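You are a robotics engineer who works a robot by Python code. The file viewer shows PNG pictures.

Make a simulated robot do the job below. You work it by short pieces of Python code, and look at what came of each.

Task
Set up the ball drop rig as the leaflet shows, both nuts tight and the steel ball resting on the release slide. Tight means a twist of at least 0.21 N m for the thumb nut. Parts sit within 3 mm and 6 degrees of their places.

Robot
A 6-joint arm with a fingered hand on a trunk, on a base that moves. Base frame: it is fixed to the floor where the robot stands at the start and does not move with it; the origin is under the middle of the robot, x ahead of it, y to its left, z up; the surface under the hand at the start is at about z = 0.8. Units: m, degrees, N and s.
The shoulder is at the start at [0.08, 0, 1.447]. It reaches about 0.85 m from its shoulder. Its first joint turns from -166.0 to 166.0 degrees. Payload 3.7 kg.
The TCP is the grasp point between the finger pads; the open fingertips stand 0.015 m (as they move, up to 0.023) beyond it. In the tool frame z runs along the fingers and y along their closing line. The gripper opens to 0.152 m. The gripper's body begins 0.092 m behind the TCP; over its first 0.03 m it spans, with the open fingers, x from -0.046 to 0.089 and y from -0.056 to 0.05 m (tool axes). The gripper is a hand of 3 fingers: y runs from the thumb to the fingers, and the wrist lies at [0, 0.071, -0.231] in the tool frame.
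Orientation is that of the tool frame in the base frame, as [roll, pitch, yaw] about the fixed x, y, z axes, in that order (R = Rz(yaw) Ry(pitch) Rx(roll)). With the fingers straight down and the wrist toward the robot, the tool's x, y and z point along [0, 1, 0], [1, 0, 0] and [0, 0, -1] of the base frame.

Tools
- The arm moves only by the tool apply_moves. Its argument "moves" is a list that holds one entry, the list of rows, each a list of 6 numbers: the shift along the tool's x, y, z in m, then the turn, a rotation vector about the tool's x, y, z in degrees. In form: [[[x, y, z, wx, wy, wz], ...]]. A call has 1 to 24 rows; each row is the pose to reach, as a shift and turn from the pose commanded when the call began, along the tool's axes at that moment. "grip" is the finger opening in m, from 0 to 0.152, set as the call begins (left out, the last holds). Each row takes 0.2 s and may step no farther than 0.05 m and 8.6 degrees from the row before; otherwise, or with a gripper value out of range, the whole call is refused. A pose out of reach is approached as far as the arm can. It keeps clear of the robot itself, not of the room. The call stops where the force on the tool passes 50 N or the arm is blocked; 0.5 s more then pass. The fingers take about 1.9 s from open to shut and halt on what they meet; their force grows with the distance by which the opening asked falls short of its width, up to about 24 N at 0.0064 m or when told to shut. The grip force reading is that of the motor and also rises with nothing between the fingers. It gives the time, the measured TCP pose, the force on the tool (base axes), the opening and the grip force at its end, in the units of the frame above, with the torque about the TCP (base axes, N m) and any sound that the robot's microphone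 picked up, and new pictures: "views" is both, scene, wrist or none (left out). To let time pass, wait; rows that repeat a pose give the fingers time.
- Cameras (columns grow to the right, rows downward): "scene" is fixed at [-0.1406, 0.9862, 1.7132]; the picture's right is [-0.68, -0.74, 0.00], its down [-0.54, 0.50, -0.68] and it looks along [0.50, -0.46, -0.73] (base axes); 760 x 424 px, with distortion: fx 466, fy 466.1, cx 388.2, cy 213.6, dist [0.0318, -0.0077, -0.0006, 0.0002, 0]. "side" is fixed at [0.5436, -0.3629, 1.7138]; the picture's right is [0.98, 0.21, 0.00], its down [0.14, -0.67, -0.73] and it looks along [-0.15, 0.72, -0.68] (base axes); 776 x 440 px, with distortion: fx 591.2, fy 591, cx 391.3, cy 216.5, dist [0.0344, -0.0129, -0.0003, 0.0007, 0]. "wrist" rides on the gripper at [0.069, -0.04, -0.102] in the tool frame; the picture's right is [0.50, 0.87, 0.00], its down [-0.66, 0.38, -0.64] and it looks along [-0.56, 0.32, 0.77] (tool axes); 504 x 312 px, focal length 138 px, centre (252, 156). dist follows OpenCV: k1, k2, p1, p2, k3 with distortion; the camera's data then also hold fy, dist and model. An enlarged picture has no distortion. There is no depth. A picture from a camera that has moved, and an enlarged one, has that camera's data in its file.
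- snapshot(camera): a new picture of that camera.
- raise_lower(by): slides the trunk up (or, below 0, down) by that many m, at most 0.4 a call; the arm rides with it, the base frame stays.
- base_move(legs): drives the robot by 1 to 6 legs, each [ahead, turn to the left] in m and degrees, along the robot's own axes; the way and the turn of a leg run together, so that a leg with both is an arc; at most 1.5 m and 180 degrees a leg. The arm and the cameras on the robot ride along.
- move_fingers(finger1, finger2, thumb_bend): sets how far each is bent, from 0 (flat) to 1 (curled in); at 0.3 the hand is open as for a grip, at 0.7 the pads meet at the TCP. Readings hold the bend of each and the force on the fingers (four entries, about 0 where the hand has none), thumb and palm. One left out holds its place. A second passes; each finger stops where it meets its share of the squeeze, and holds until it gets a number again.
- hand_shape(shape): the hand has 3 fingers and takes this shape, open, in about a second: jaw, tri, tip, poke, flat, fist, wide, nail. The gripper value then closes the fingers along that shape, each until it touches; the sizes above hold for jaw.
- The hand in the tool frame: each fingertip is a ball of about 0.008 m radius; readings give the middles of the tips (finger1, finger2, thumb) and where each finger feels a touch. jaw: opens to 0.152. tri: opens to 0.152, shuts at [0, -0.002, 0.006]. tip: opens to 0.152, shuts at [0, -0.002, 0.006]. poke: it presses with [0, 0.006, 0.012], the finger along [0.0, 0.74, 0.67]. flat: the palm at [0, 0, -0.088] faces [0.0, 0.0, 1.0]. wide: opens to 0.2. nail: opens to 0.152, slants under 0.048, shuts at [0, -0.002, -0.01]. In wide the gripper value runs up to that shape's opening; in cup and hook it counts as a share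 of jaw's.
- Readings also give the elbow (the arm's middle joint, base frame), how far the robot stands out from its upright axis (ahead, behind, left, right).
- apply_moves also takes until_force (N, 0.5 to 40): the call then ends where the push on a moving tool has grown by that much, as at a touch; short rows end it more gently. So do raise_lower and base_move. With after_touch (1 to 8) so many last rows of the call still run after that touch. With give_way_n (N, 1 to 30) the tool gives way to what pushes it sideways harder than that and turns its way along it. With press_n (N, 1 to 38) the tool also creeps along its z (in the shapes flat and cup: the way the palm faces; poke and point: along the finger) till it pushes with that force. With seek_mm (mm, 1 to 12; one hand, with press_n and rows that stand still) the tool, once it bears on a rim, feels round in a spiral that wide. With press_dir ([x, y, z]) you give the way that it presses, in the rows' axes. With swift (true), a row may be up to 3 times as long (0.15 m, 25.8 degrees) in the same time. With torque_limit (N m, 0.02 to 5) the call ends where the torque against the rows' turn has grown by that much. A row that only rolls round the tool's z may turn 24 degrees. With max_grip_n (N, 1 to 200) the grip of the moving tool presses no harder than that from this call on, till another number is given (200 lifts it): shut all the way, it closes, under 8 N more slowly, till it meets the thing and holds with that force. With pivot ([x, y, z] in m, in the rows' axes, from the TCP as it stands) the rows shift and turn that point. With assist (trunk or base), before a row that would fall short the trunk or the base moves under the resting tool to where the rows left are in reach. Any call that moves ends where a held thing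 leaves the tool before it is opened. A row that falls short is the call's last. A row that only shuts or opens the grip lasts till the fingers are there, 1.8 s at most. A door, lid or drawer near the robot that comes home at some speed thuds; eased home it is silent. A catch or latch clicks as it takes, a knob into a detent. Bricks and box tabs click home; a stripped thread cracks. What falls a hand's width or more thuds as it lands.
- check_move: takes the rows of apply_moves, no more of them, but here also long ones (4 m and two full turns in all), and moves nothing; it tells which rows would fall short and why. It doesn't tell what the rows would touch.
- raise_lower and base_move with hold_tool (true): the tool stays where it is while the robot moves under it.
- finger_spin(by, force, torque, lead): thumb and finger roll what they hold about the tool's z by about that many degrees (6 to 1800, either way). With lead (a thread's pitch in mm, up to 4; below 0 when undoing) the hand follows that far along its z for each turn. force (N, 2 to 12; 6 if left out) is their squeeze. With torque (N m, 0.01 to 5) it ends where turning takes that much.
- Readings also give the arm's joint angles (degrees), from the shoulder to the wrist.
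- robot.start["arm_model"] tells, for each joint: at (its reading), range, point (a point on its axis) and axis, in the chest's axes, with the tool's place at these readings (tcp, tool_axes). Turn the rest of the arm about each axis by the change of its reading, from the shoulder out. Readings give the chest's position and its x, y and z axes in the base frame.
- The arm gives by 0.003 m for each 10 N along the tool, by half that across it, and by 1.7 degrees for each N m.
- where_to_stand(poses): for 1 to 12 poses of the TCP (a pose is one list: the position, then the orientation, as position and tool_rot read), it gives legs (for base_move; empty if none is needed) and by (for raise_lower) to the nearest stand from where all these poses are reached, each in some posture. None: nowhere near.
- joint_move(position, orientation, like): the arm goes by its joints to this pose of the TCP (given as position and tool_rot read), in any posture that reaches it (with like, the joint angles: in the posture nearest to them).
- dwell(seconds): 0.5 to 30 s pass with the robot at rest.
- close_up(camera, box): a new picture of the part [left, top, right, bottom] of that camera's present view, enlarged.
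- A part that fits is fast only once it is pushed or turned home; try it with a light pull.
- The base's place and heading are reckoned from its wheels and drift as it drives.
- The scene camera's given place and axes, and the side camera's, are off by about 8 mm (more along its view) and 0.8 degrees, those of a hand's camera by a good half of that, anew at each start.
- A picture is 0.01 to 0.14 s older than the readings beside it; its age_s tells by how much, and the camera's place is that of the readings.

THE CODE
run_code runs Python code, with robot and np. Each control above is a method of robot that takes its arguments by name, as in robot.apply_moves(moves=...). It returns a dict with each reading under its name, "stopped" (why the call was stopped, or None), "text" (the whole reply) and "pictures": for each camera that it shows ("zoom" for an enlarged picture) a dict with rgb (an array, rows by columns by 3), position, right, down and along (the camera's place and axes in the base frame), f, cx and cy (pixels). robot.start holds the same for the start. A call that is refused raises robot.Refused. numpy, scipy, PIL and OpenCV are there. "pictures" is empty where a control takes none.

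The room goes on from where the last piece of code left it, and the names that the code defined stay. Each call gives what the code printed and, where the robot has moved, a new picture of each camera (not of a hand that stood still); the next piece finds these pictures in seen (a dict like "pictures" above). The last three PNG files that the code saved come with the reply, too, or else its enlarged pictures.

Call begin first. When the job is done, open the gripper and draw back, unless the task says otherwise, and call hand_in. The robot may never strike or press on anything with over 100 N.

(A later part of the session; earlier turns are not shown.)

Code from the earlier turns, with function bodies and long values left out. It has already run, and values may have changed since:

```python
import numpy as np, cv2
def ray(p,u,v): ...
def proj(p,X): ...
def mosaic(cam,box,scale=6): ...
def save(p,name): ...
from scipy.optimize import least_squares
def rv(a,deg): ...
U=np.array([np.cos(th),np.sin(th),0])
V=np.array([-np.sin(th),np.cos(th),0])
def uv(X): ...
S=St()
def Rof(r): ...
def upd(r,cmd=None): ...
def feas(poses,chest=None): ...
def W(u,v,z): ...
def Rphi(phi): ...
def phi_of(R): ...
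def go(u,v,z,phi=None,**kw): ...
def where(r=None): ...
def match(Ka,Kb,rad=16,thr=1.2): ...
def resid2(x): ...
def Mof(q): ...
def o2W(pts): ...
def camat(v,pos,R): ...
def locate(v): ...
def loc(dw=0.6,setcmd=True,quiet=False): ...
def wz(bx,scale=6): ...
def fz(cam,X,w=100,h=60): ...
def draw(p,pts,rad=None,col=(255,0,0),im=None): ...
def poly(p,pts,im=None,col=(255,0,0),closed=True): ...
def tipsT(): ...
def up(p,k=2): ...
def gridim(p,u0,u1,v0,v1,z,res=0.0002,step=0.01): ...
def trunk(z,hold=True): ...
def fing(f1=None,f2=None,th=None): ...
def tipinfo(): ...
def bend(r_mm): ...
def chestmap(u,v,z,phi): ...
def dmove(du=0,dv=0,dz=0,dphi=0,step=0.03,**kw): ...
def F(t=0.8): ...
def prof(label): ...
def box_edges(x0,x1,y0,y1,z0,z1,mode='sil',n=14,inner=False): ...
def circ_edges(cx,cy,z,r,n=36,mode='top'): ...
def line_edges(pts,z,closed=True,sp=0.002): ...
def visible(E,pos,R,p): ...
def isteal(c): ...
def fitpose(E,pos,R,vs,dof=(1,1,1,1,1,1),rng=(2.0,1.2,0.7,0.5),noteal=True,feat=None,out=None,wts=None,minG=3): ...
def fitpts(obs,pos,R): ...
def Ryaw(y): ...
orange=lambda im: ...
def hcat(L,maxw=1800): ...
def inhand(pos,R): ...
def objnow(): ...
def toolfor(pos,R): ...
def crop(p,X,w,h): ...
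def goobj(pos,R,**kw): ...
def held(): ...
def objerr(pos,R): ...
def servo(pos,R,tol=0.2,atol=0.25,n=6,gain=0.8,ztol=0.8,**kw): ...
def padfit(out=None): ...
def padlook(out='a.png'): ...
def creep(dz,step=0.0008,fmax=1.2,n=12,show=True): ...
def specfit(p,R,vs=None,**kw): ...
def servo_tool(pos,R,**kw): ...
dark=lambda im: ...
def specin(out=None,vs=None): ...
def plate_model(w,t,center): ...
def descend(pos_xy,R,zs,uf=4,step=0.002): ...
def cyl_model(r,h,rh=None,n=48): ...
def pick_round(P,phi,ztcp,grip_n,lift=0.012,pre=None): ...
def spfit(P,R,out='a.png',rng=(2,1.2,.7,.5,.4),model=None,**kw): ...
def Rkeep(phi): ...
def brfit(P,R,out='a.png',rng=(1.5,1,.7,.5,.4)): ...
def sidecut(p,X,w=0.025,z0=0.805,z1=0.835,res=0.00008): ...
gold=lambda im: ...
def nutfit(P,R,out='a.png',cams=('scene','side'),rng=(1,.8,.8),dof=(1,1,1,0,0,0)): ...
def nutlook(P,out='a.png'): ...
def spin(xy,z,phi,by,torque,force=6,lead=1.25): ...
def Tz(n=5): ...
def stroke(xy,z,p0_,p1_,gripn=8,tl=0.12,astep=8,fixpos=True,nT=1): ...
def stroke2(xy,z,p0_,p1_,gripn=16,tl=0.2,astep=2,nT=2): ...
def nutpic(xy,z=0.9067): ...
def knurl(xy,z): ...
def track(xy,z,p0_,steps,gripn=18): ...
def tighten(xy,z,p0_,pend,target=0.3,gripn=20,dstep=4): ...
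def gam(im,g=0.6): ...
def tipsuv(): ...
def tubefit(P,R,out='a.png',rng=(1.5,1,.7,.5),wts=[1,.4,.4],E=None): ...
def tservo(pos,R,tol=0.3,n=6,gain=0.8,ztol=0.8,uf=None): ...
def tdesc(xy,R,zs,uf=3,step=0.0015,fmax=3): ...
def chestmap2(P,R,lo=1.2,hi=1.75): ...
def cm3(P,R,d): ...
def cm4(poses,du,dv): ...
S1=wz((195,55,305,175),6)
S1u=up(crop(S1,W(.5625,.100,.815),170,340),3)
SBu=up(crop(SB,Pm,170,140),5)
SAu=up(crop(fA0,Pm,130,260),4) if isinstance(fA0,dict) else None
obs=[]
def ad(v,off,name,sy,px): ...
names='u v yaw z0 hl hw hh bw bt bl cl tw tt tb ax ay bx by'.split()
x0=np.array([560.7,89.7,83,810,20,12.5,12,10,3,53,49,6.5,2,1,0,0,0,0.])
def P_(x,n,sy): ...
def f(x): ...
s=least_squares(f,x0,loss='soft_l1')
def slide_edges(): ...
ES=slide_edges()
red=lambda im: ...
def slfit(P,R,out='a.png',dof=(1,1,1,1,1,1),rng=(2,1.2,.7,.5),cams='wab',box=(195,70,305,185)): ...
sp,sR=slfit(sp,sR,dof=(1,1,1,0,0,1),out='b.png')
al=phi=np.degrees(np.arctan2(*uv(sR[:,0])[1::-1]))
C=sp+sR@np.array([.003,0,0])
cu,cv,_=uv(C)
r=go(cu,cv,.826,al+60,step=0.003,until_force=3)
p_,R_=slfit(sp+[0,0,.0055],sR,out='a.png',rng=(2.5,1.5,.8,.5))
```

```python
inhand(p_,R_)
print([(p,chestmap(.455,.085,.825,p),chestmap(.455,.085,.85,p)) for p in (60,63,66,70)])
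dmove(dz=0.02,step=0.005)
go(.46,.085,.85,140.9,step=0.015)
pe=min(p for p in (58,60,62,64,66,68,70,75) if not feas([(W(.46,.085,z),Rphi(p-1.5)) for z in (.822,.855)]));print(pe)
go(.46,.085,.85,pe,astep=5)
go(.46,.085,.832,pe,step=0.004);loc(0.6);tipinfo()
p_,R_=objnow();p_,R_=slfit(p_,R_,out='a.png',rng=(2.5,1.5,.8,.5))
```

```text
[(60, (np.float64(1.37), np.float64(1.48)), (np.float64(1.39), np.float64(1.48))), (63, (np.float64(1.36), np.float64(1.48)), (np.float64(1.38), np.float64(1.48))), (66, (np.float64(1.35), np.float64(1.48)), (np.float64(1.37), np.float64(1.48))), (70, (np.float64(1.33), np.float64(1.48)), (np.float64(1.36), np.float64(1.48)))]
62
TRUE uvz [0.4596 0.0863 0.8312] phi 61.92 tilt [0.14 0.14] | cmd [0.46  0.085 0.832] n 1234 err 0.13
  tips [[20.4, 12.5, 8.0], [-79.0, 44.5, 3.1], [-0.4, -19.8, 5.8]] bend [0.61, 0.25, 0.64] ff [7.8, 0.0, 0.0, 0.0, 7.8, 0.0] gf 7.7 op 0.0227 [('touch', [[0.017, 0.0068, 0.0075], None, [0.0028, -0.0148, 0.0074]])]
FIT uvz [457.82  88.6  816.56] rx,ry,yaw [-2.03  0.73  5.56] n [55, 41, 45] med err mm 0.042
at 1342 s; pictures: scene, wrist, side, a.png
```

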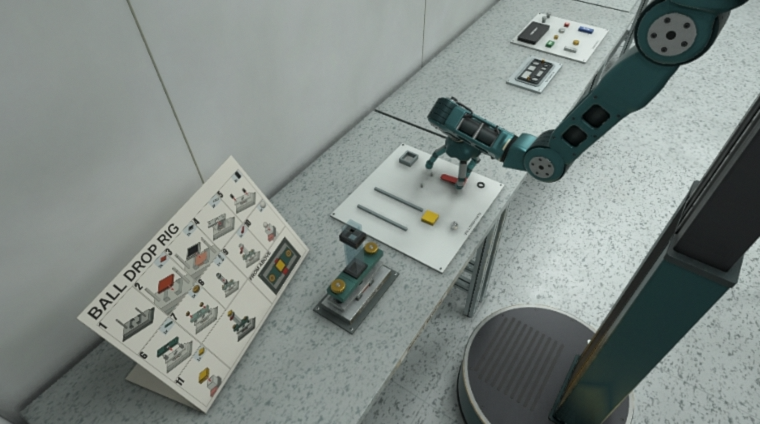

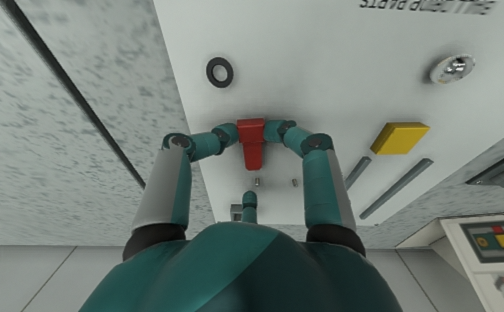

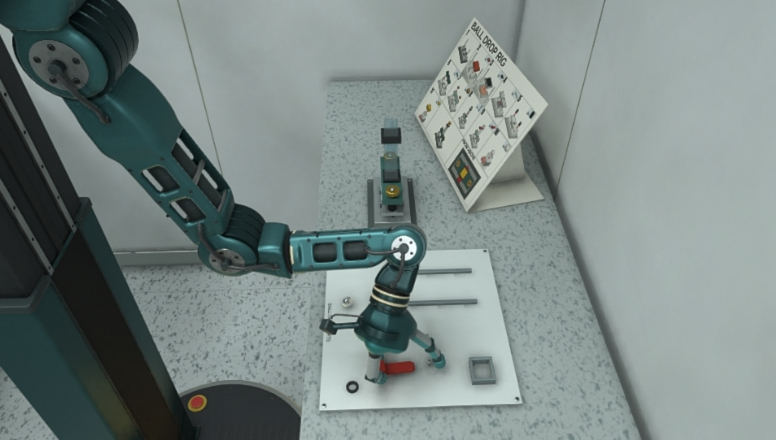

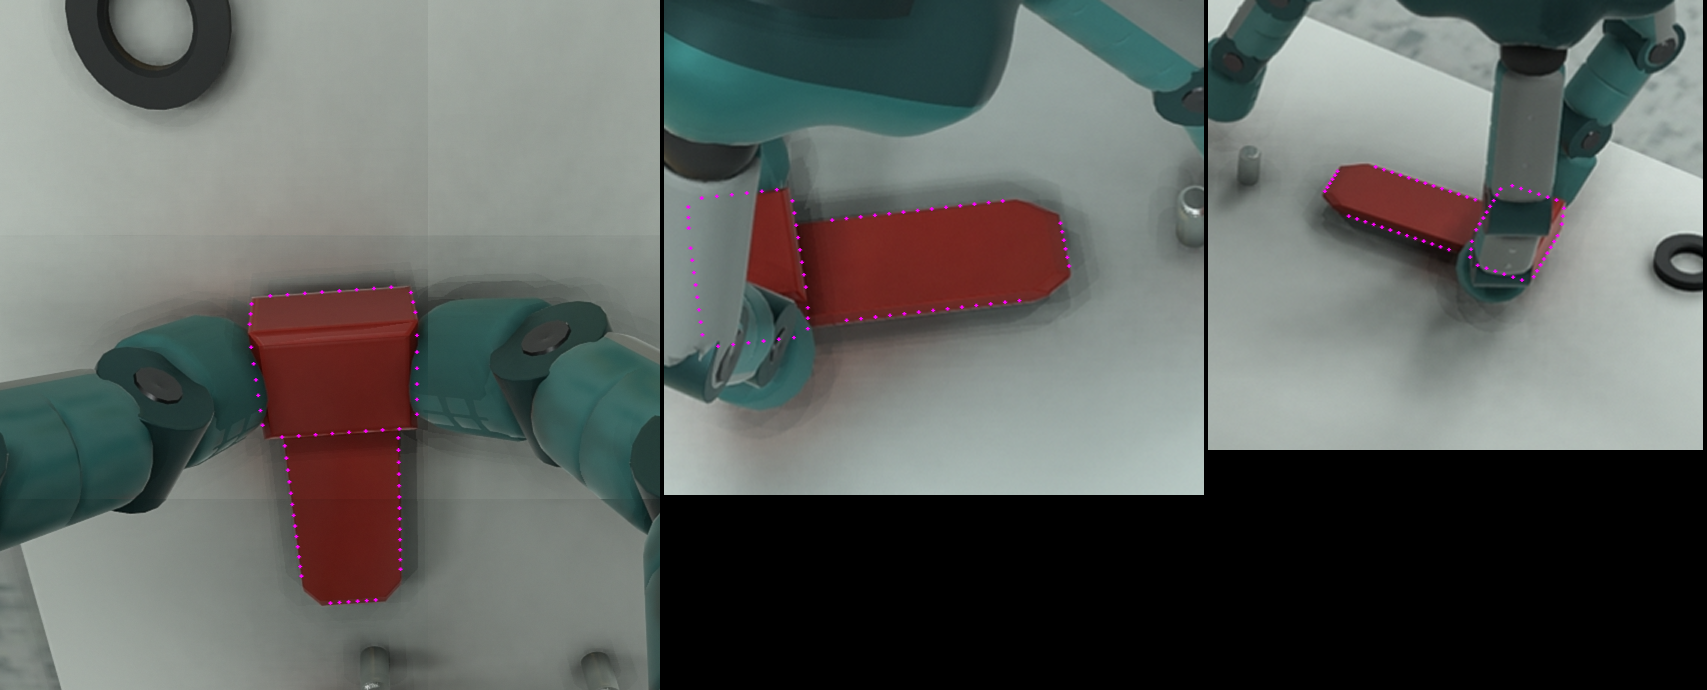

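```python
dmove(dz=-0.004,step=0.002,until_force=3);f=creep(0.0025,step=0.0006,fmax=1.0)
fing(f1=bend(24),th=bend(24));fing(f1=bend(30),th=bend(30))
dmove(dz=0.03,step=0.006);fing(f2=bend(30));fing(f2=bend(30))
go(.45,.088,.875,122);loc()
sp,sR=slfit(W(.458,.0885,.8108),Ryaw(5),out='a.png',dof=(1,1,1,0,0,1),rng=(3,1.5,.8,.5),box=(190,50,310,170))
```

```text
0.8266 [-0.   0.1 -0.4] [7.7, 0.0, 0.0, 0.0, 7.8, 0.1]
0.826 [-0.   0.  -0.1] [7.9, 0.0, 0.0, 0.1, 7.8, 0.1]
0.8254 [-0.1  0.  -0.1] [7.8, 0.1, 0.0, 0.1, 7.8, 0.0]
0.8248 [ 0.1 -0.3 -0.7] [7.9, 0.1, 0.0, 0.1, 7.7, 0.1]
0.8242 [ 0.2 -0.3  0.7] [7.9, 0.1, 0.1, 0.0, 8.1, 0.0]
  tips [[22.2, 13.6, 6.7], [-79.0, 44.5, 3.1], [-0.6, -25.6, 5.5]] bend [0.61, 0.25, 0.6] ff [0.1, 0.1, 0.0, 0.1, 0.1, 0.0] gf 0.0 op 0.0302 []
  tips [[26.9, 16.5, 6.9], [-79.0, 44.5, 3.1], [-0.5, -31.0, 6.1]] bend [0.58, 0.25, 0.58] ff [0.0, 0.0, 0.0, 0.0, 0.0, 0.1] gf 0.1 op 0.0395 []
  tips [[26.9, 16.5, 6.9], [-47.5, 27.6, 10.2], [-0.5, -31.0, 6.1]] bend [0.58, 0.44, 0.58] ff [0.0, 0.0, 0.0, 0.0, 0.1, 0.0] gf 0.1 op 0.0395 []
  tips [[26.9, 16.5, 6.9], [-28.7, 16.4, 6.3], [-0.5, -31.0, 6.1]] bend [0.58, 0.57, 0.58] ff [0.0, 0.0, 0.0, 0.1, 0.1, 0.0] gf 0.1 op 0.0395 []
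TRUE uvz [0.4504 0.0879 0.8755] phi 122.12 tilt [-0.04  0.16] | cmd [0.45  0.088 0.875] n 1158 err 0.19
FIT uvz [456.9   86.93 810.69] rx,ry,yaw [0.  0.  3.8] n [51, 54, 65] med err mm 0.067
at 1356 s; pictures: scene, wrist, side, a.png
```

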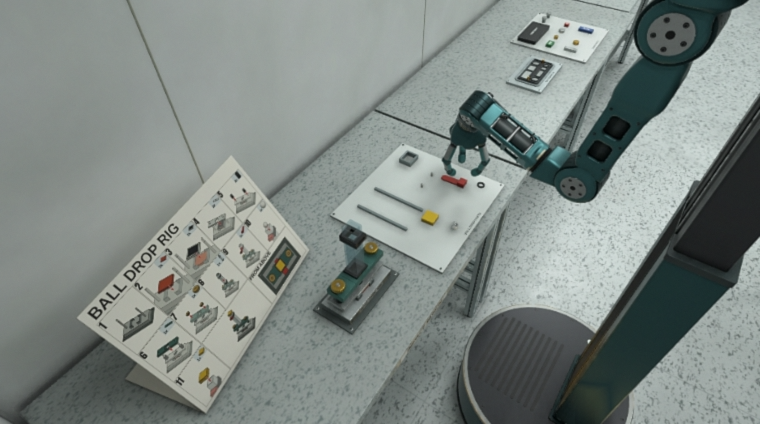

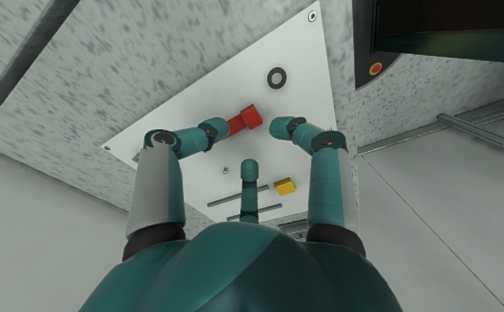

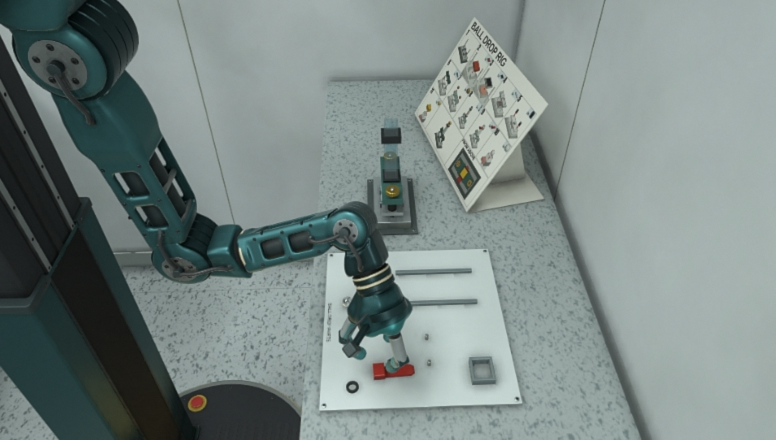

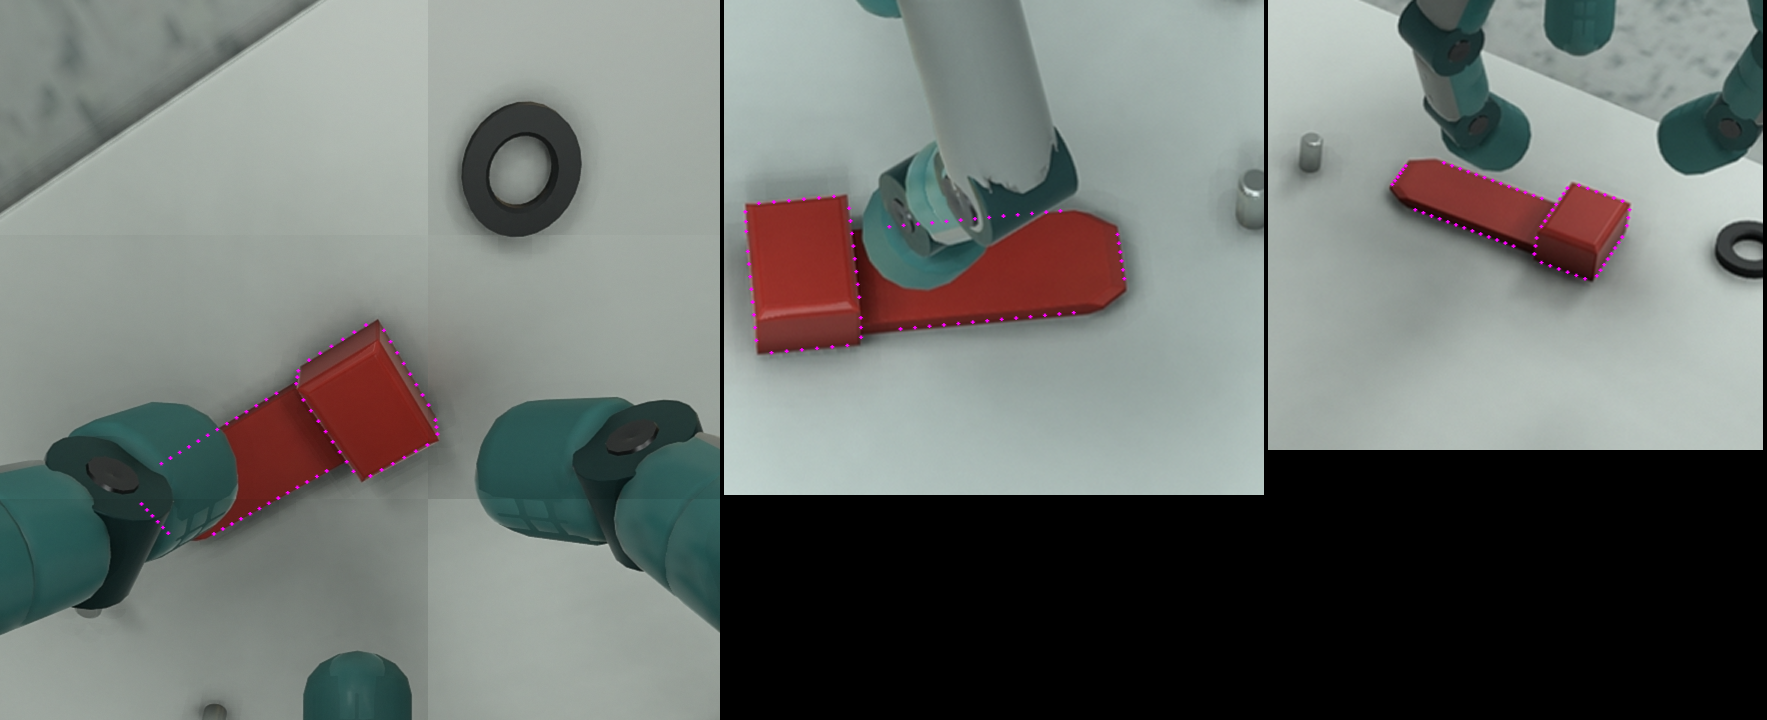

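```python
print(chestmap(.42,.33,.95,190))
go(.45,.15,.93,140);go(.42,.33,.95,190);loc()
v=mosaic('wrist',[0,0,504,312],3);v['cam']='wrist';v=camat(v,S.q['tcp'],S.q['R'])
bx=uv(np.array(S.last['robot x, y, heading'][:2]+[0]));print(bx)
def ring(c,r,z): return [W(c[0]+r*np.cos(t),c[1]+r*np.sin(t),z) for t in np.linspace(0,2*np.pi,60)]
tgt=bx[:2]+[-.18,.2]
im=v['rgb'].copy()
for z,col in ((0,(255,0,0)),(0.3,(255,255,0))):
    pts=np.array(ring(tgt,.305,z));okk=(pts-v['position'])@v['along']>0.05
    im=poly(v,pts[okk],im,col,closed=False)
save(im,'a.png')
```

```text
(np.float64(1.28), np.float64(1.48))
TRUE uvz [0.4188 0.3311 0.9499] phi 189.70 tilt [-0.15 -0.34] | cmd [0.42 0.33 0.95] n 4213 err 0.11
[0.0301 0.1737 0.    ]
at 1360 s; pictures: scene, wrist, side, a.png
```

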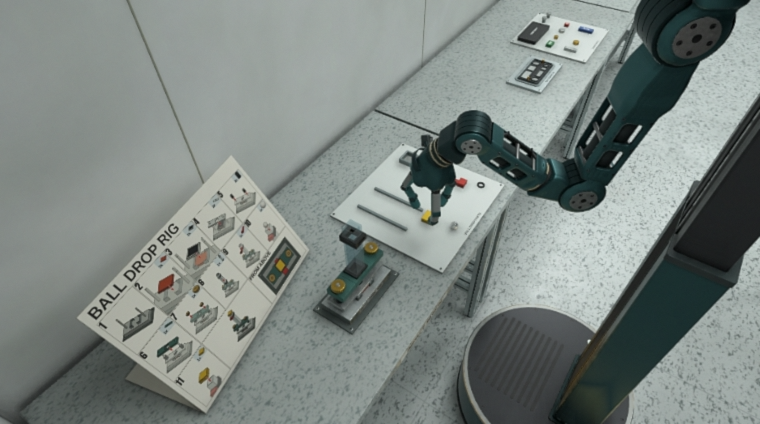

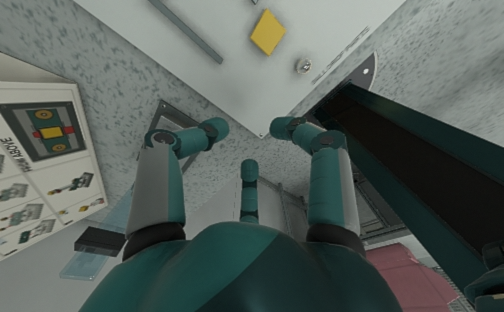

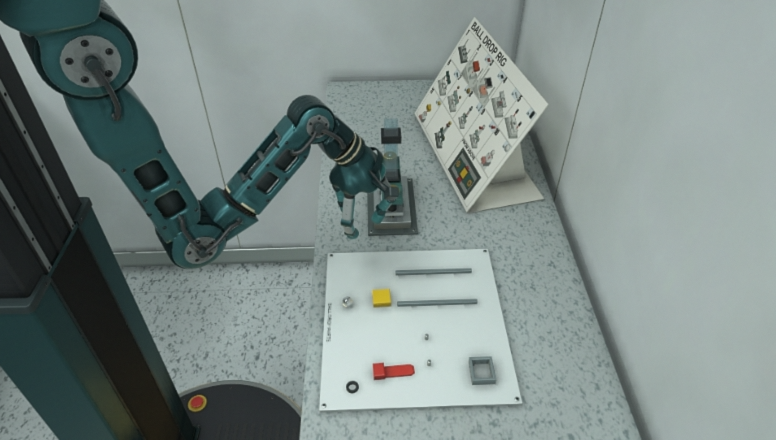

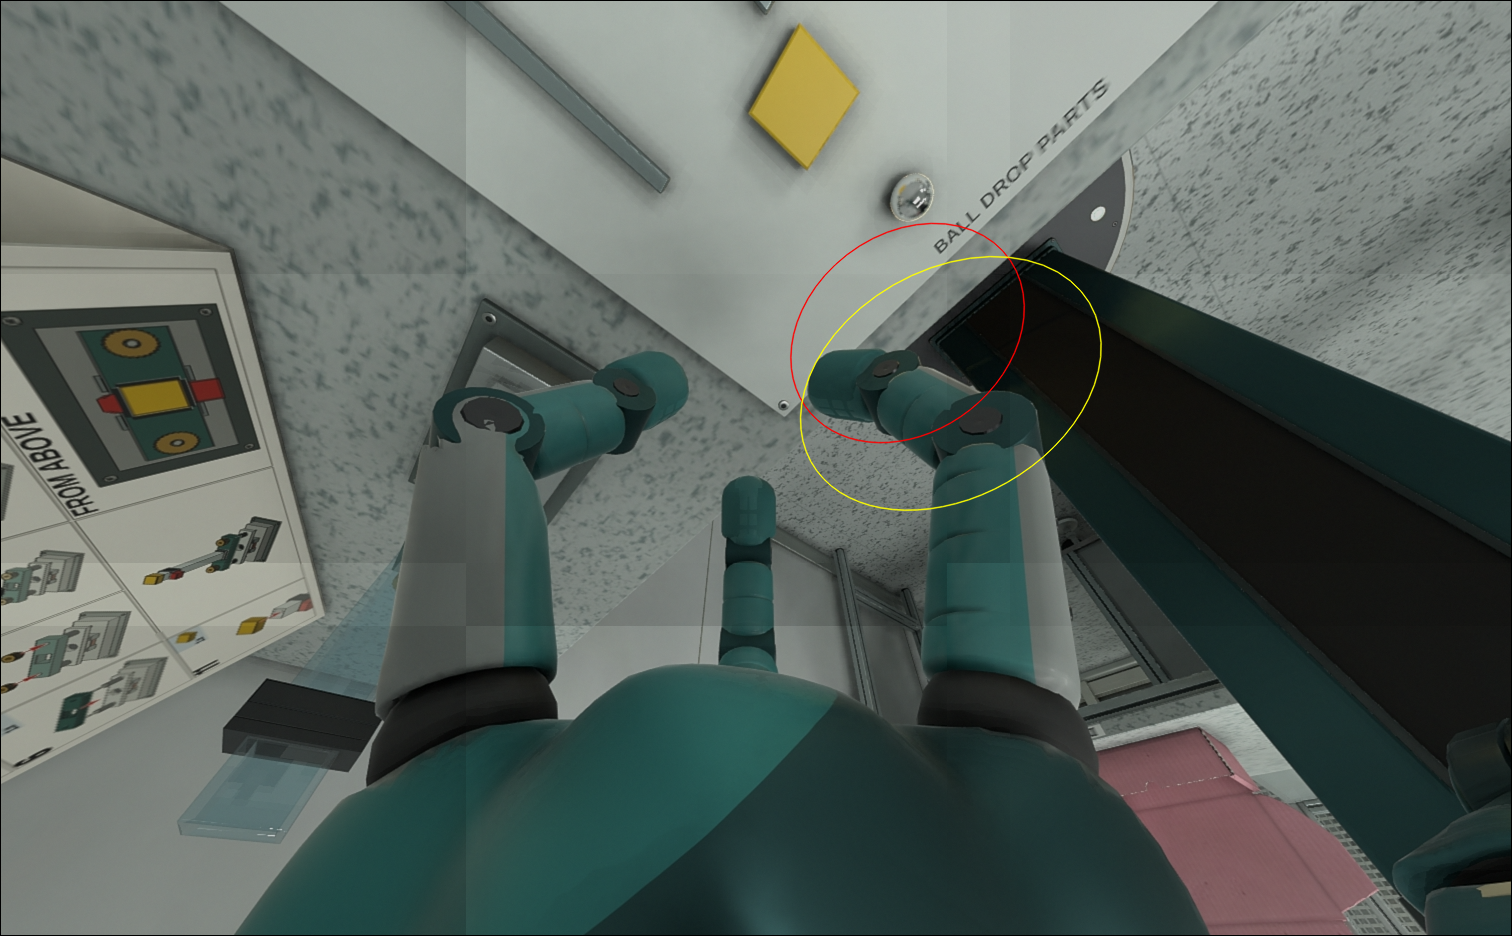

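```python
for px in [(840,550),(905,590),(1065,520),(1070,548)]:
    d=ray(v,*px);X=v['position']-d*v['position'][2]/d[2];print(px,uv(X).round(2),'dist to target %.2f'%np.linalg.norm(uv(X)[:2]-tgt))
go(.50,.20,.97,150)
dmin=min(np.linalg.norm(uv(v['position']-ray(v,*px)*v['position'][2]/ray(v,*px)[2])[:2]-tgt) for px in [(840,550),(905,590),(1065,520),(1070,548)])
if dmin>0.55:
    r=robot.base_move(legs=[[-0.08,0],[0,-62],[-0.226,0],[0,62]]);upd(r);print(r['stopped'],r['robot x, y, heading'],r['chest position']);where()
    loc()
save(robot.snapshot(camera='wrist')['pictures']['wrist']['rgb'],'a.png')
```

```text
(840, 550) [-0.64  1.06  0.  ] dist to target 0.84
(905, 590) [-1.08  1.06  0.  ] dist to target 1.16
(1065, 520) [-1.17  0.4   0.  ] dist to target 1.02
(1070, 548) [-1.35  0.46  0.  ] dist to target 1.20
None [-0.2364, 0.3325, 12.8] [-0.232, 0.3321, 1.3901]
t 1369.6 uvz [0.3301 0.403  0.9702] phi 150.30 tilt [0.14 0.04] F [-0.3 -0.1  0.1] T [-0.03, 0.02, -0.03] op 0.0395 gf 0.1 stop None
TRUE uvz [0.3251 0.4009 0.9692] phi 149.98 tilt [0.19 0.1 ] | cmd [0.3301 0.403  0.9702] n 3768 err 0.10
at 1370 s; pictures: scene, wrist, side, a.png
```

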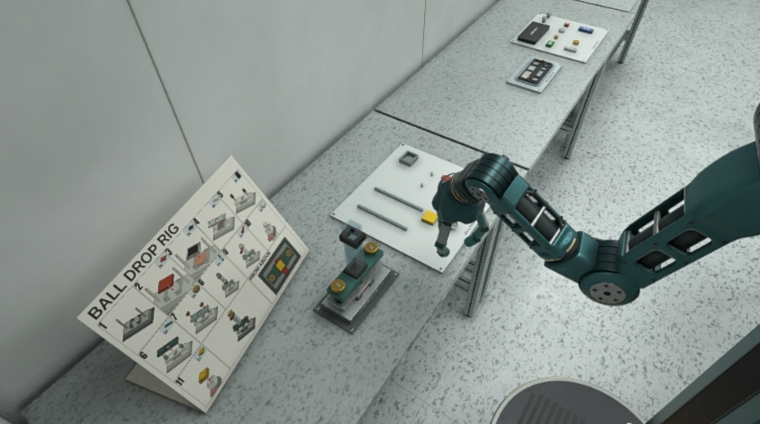

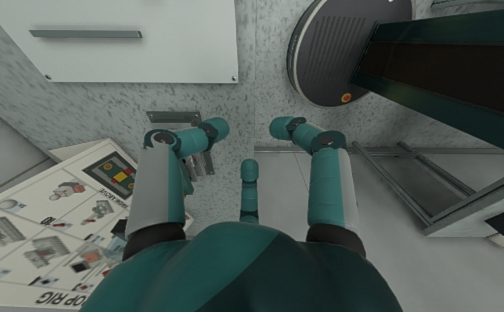

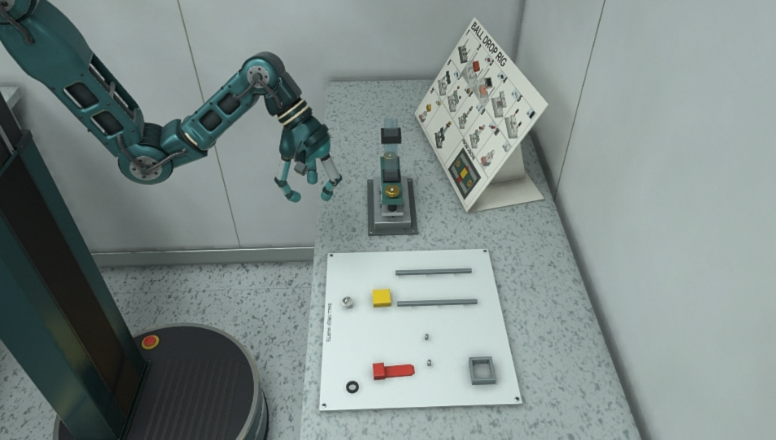

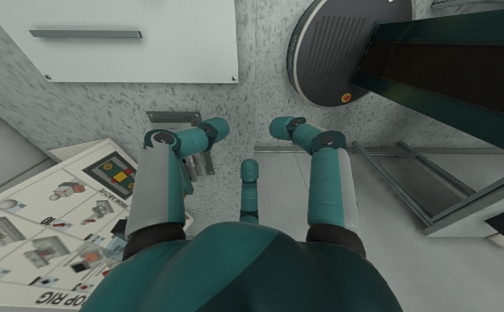

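```python
rp=np.array(S.last['position']);dyaw=phi_of(S.q['R'])-phi_of(Rof(S.last))
S.Rc=rv(np.array([0,0,1.]),dyaw);S.tc=S.q['tcp']-S.Rc@rp;S.tc[2]=0;print(dyaw,S.tc)
def corr(r): return S.Rc@np.array(r['position'])+S.tc,S.Rc@Rof(r)
def upd(r,cmd=None):
    S.last=r
    S.cmd=cmd if (cmd is not None and not r['stopped']) else corr(r)
    return r
def wview(box=(0,0,504,240),scale=3):
    v=mosaic('wrist',list(box),scale);v['cam']='wrist';v['tcp'],v['R']=corr(S.last);v['tips']=np.array(S.last['fingertips']);return v
def cmset(poses):
    out=[]
    for cz in np.arange(1.2,1.481,0.01):
        ch=np.array(S.last['chest position']);ch[2]=cz
        if not feas(poses,ch): out.append(round(float(cz),2))
    return (out[0],out[-1]) if out else None
print('insert',cmset([(W(u,.529,z),Rphi(120)) for u in (.375,.452) for z in (1.005,1.035)]))
print('slide pick',cmset([(W(.436,.086,z),Rphi(124)) for z in (.82,.88)]))
print('ball',[(p,cmset([(W(.39,.24,z),Rphi(p)) for z in (.82,.88)])) for p in (90,120,150)],'cap',[(p,cmset([(W(.456,.25,z),Rphi(p)) for z in (.82,.88)])) for p in (90,120,150)])
print('top',[(p,cmset([(W(.486,.529,z),Rphi(p)) for z in (1.035,1.075)])) for p in (90,120,150,180)])
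trunk(1.44);loc()
go(.385,.529,1.015,120);loc()
SV=wz((130,60,300,200),6);save(gam(SV['rgb']),'a.png')
```

```text
-0.32330771216456355 [-0.0072 -0.0016  0.    ]
insert (1.41, 1.48)
slide pick (1.2, 1.37)
ball [(90, (1.22, 1.44)), (120, (1.2, 1.48)), (150, (1.2, 1.48))] cap [(90, (1.2, 1.36)), (120, (1.2, 1.41)), (150, (1.2, 1.43))]
top [(90, (1.37, 1.39)), (120, (1.25, 1.48)), (150, (1.2, 1.48)), (180, (1.2, 1.48))]
t 1371.6 uvz [0.3302 0.4027 0.97  ] phi 150.30 tilt [0.27 0.07] F [-1.   0.2  0.3] T [0.0, 0.02, -0.03] op 0.0395 gf 0.0 stop None
chest [-0.2319, 0.332, 1.4377]
TRUE uvz [0.3251 0.4011 0.9693] phi 149.98 tilt [0.19 0.1 ] | cmd [0.3252 0.4011 0.97  ] n 3834 err 0.10
TRUE uvz [0.3853 0.5308 1.0148] phi 119.96 tilt [0.21 0.08] | cmd [0.385 0.529 1.015] n 4836 err 0.13
at 1374 s; pictures: scene, wrist, side, a.png
```

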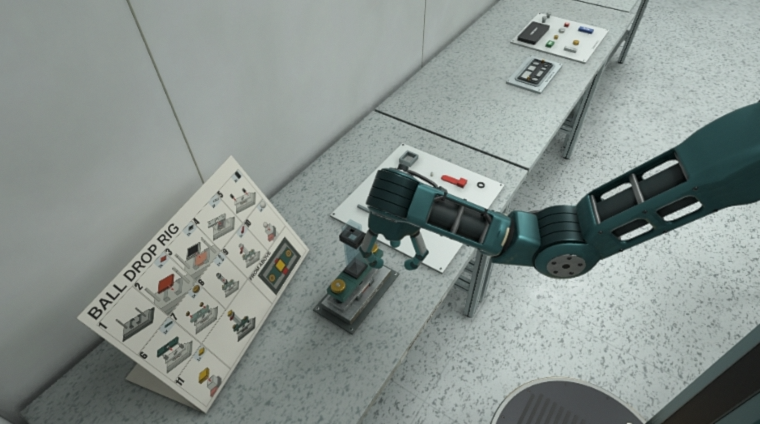

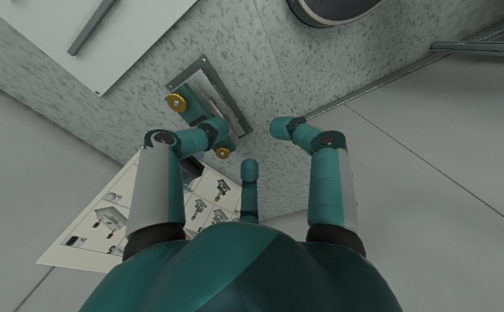

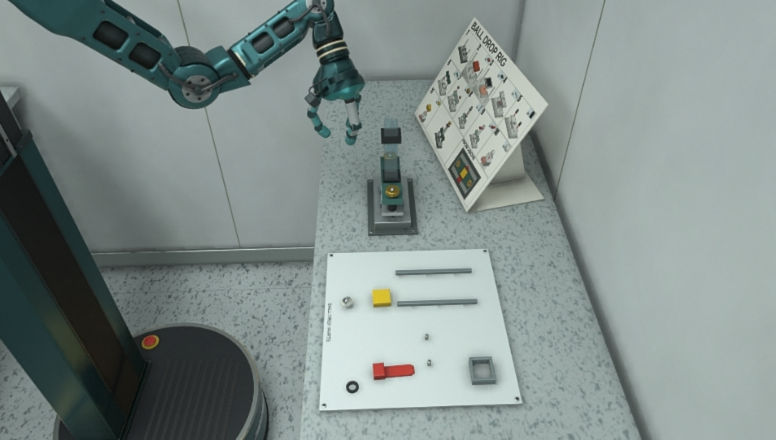

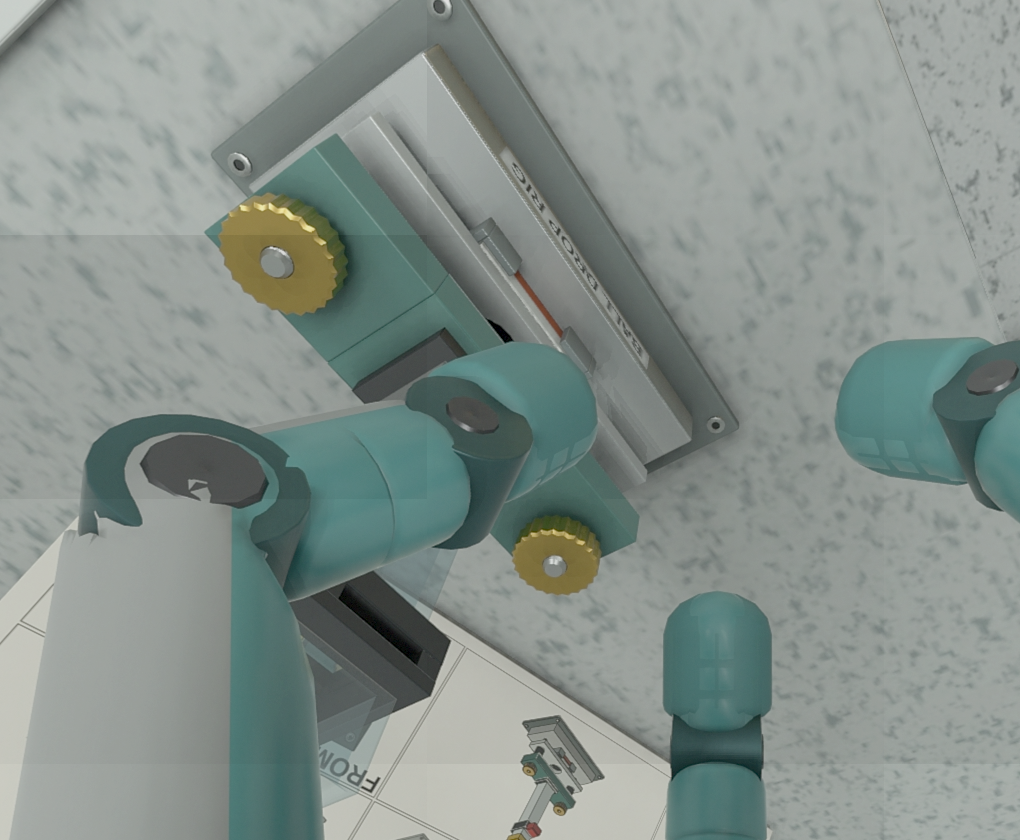

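```python
def faceim(v,u,v0,v1,z0,z1,res=0.00008):
    vv,zz=np.meshgrid(np.arange(v1,v0,-res),np.arange(z1,z0,-res))
    X=u*U+vv[...,None]*V+zz[...,None]*np.array([0,0,1.]);c=proj(v,X).astype(np.float32)
    im=gam(cv2.remap(v['rgb'],c[...,0],c[...,1],cv2.INTER_CUBIC),0.5).copy()
    for z in np.arange(np.ceil(z0/.002)*.002,z1,.002):
        y=int(round((z1-z)/res));cv2.line(im,(0,y),(12,y),(255,255,0),1);cv2.putText(im,'%d'%round(z*1000),(14,y+4),0,0.4,(255,255,0),1)
    for x_ in np.arange(np.ceil(v0/.005)*.005,v1,.005):
        x=int(round((v1-x_)/res));cv2.line(im,(x,0),(x,12),(255,255,0),1);cv2.putText(im,'%d'%round(x_*1000),(x-12,24),0,0.4,(255,255,0),1)
    return im
def wlook(X,w=60,h=50):
    v=wview((0,0,10,10),1) if False else None
    b=robot.start['pictures']['wrist']
    t=dict(wz((240,150,250,160),6));c=proj(t,X);c=(c-[t['cx'],t['cy']])/6+[b['cx'],b['cy']]
    return wz((c[0]-w/2,c[1]-h/2,c[0]+w/2,c[1]+h/2),6)
SLOT=W(.46515,.52925,1.002)
L=[faceim(SV,.46515,.507,.552,.988,1.013)]
go(.385,.50,.975,120);loc();v2=wlook(SLOT);L.append(faceim(v2,.46515,.507,.552,.988,1.013))
v3=fz('scene',SLOT,40,35);L.append(faceim(v3,.46515,.507,.552,.988,1.013))
save(hcat(L),'a.png');save(hcat([gam(v2['rgb']),gam(v3['rgb'])]),'b.png')
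```

```text
TRUE uvz [0.3835 0.4986 0.9748] phi 119.98 tilt [-0.18 -0.17] | cmd [0.385 0.5   0.975] n 4681 err 0.12
at 1376 s; pictures: scene, wrist, side, a.png, b.png
```

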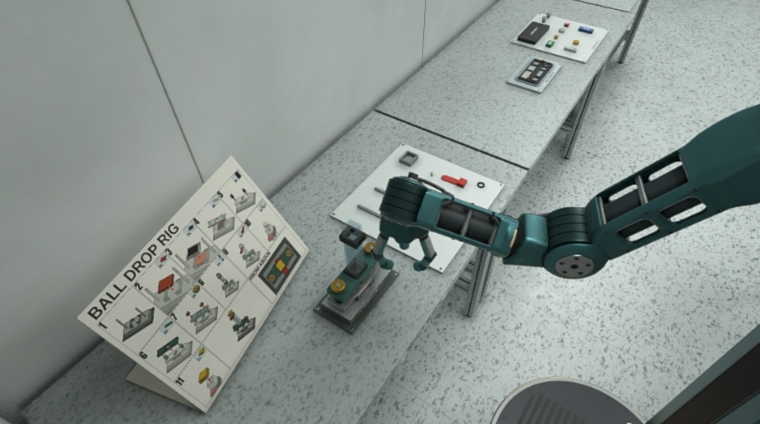

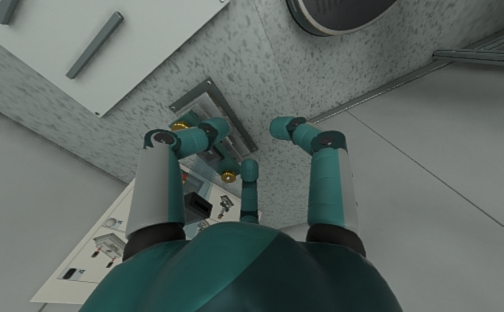

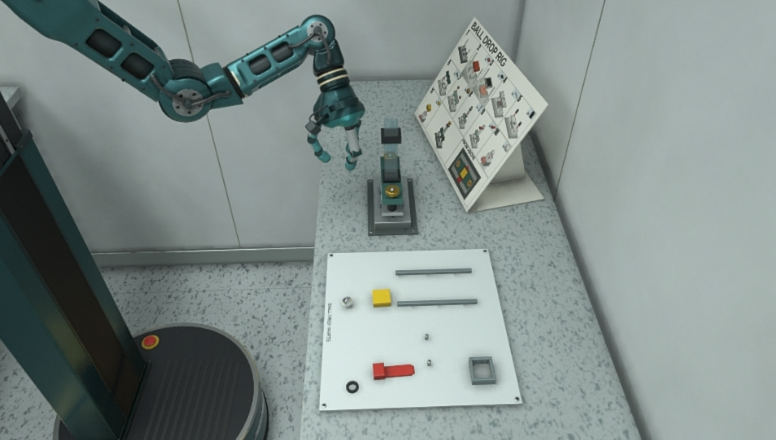

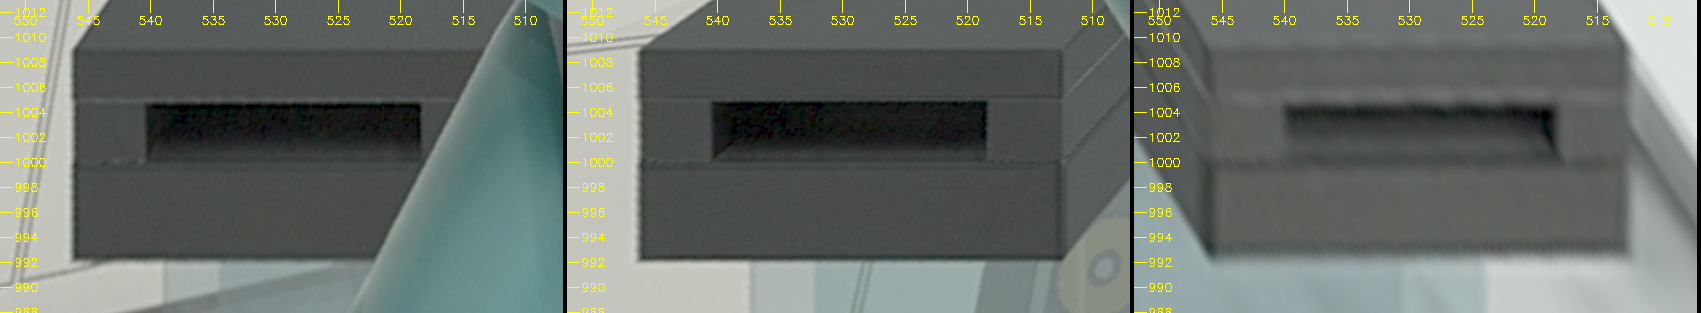

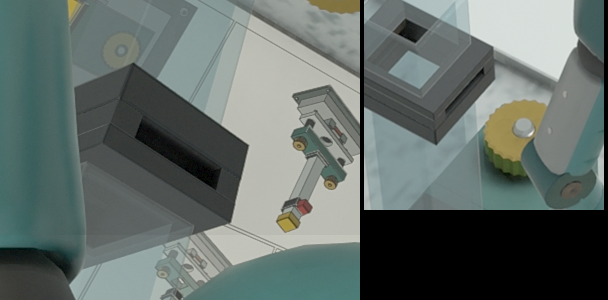

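```python
go(.38,.40,.97,124);go(.40,.28,.93,124);trunk(1.35);loc()
C=sp+sR@np.array([-.0228,0,0]);cu,cv,_=uv(C);ph=123.8
go(cu,cv,.87,ph);fing(bend(11),bend(29),bend(29));loc()
sp,sR=slfit(sp,sR,out='b.png',dof=(1,1,1,0,0,1),rng=(1.5,.8,.5),box=(190,50,310,170))
C=sp+sR@np.array([-.0228,0,0]);cu,cv,_=uv(C)
go(cu,cv,.84,ph,step=0.01);servo_tool(W(cu,cv,.84),Rphi(ph),tol=0.5,atol=0.4,n=3)
r=go(cu,cv,.828,ph,step=0.003,until_force=3);print(r['stopped']);servo_tool(W(cu,cv,.8265),Rphi(ph),tol=0.4,atol=0.5,n=4)
print(((tipsT()-sp)@sR*1000).round(1))
save(hcat([wz((195,85,305,195),6)['rgb'],up(fz('scene',sp,55,50),2)['rgb'],up(fz('side',sp,55,50),2)['rgb']]),'a.png')
```

```text
t 1381.2 uvz [0.406  0.2839 0.932 ] phi 124.10 tilt [0.03 0.14] F [-0.1  0.   0.1] T [0.01, 0.01, 0.02] op 0.0395 gf 0.0 stop None
chest [-0.233, 0.3316, 1.3511]
TRUE uvz [0.4002 0.2812 0.9298] phi 123.73 tilt [0.05 0.2 ] | cmd [0.4003 0.2819 0.932 ] n 3621 err 0.09
  tips [[13.2, 7.9, 6.9], [-25.2, 15.2, 5.9], [0.6, -28.8, 6.3]] bend [0.66, 0.59, 0.59] ff [0.0, 0.0, 0.0, 0.0, 0.0, 0.0] gf 0.0 op 0.0243 []
TRUE uvz [0.4362 0.0874 0.8702] phi 124.24 tilt [-0.03  0.16] | cmd [0.4342 0.0854 0.87  ] n 1000 err 0.21
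FIT uvz [456.95  86.86 810.66] rx,ry,yaw [0.   0.   3.57] n [37, 49, 56] med err mm 0.052
   err mm [-1.02 -0.59 -0.21] deg [-0.25 -0.19 -0.04] F [0.4 0.2 0. ]
   err mm [ 0.19 -0.71 -0.14] deg [ 0.17  0.08 -0.05] F [-0.1 -0.4  0.1]
   err mm [-0.2  -0.05 -0.45] deg [ 0.18  0.08 -0.03] F [0.  0.1 0.2]
None
   err mm [-0.24 -0.31  2.55] deg [-0.27 -0.21 -0.03] F [ 0.1 -0.   0. ]
   err mm [ 0.39  0.21 -0.35] deg [-0.11  0.25 -0.08] F [ 0.2 -0.2  0. ]
[[-34.9  -0.2   9.3]
 [ -8.3  26.    9.5]
 [ -8.5 -25.    9.2]]
at 1392 s; pictures: scene, wrist, side, b.png, a.png
```

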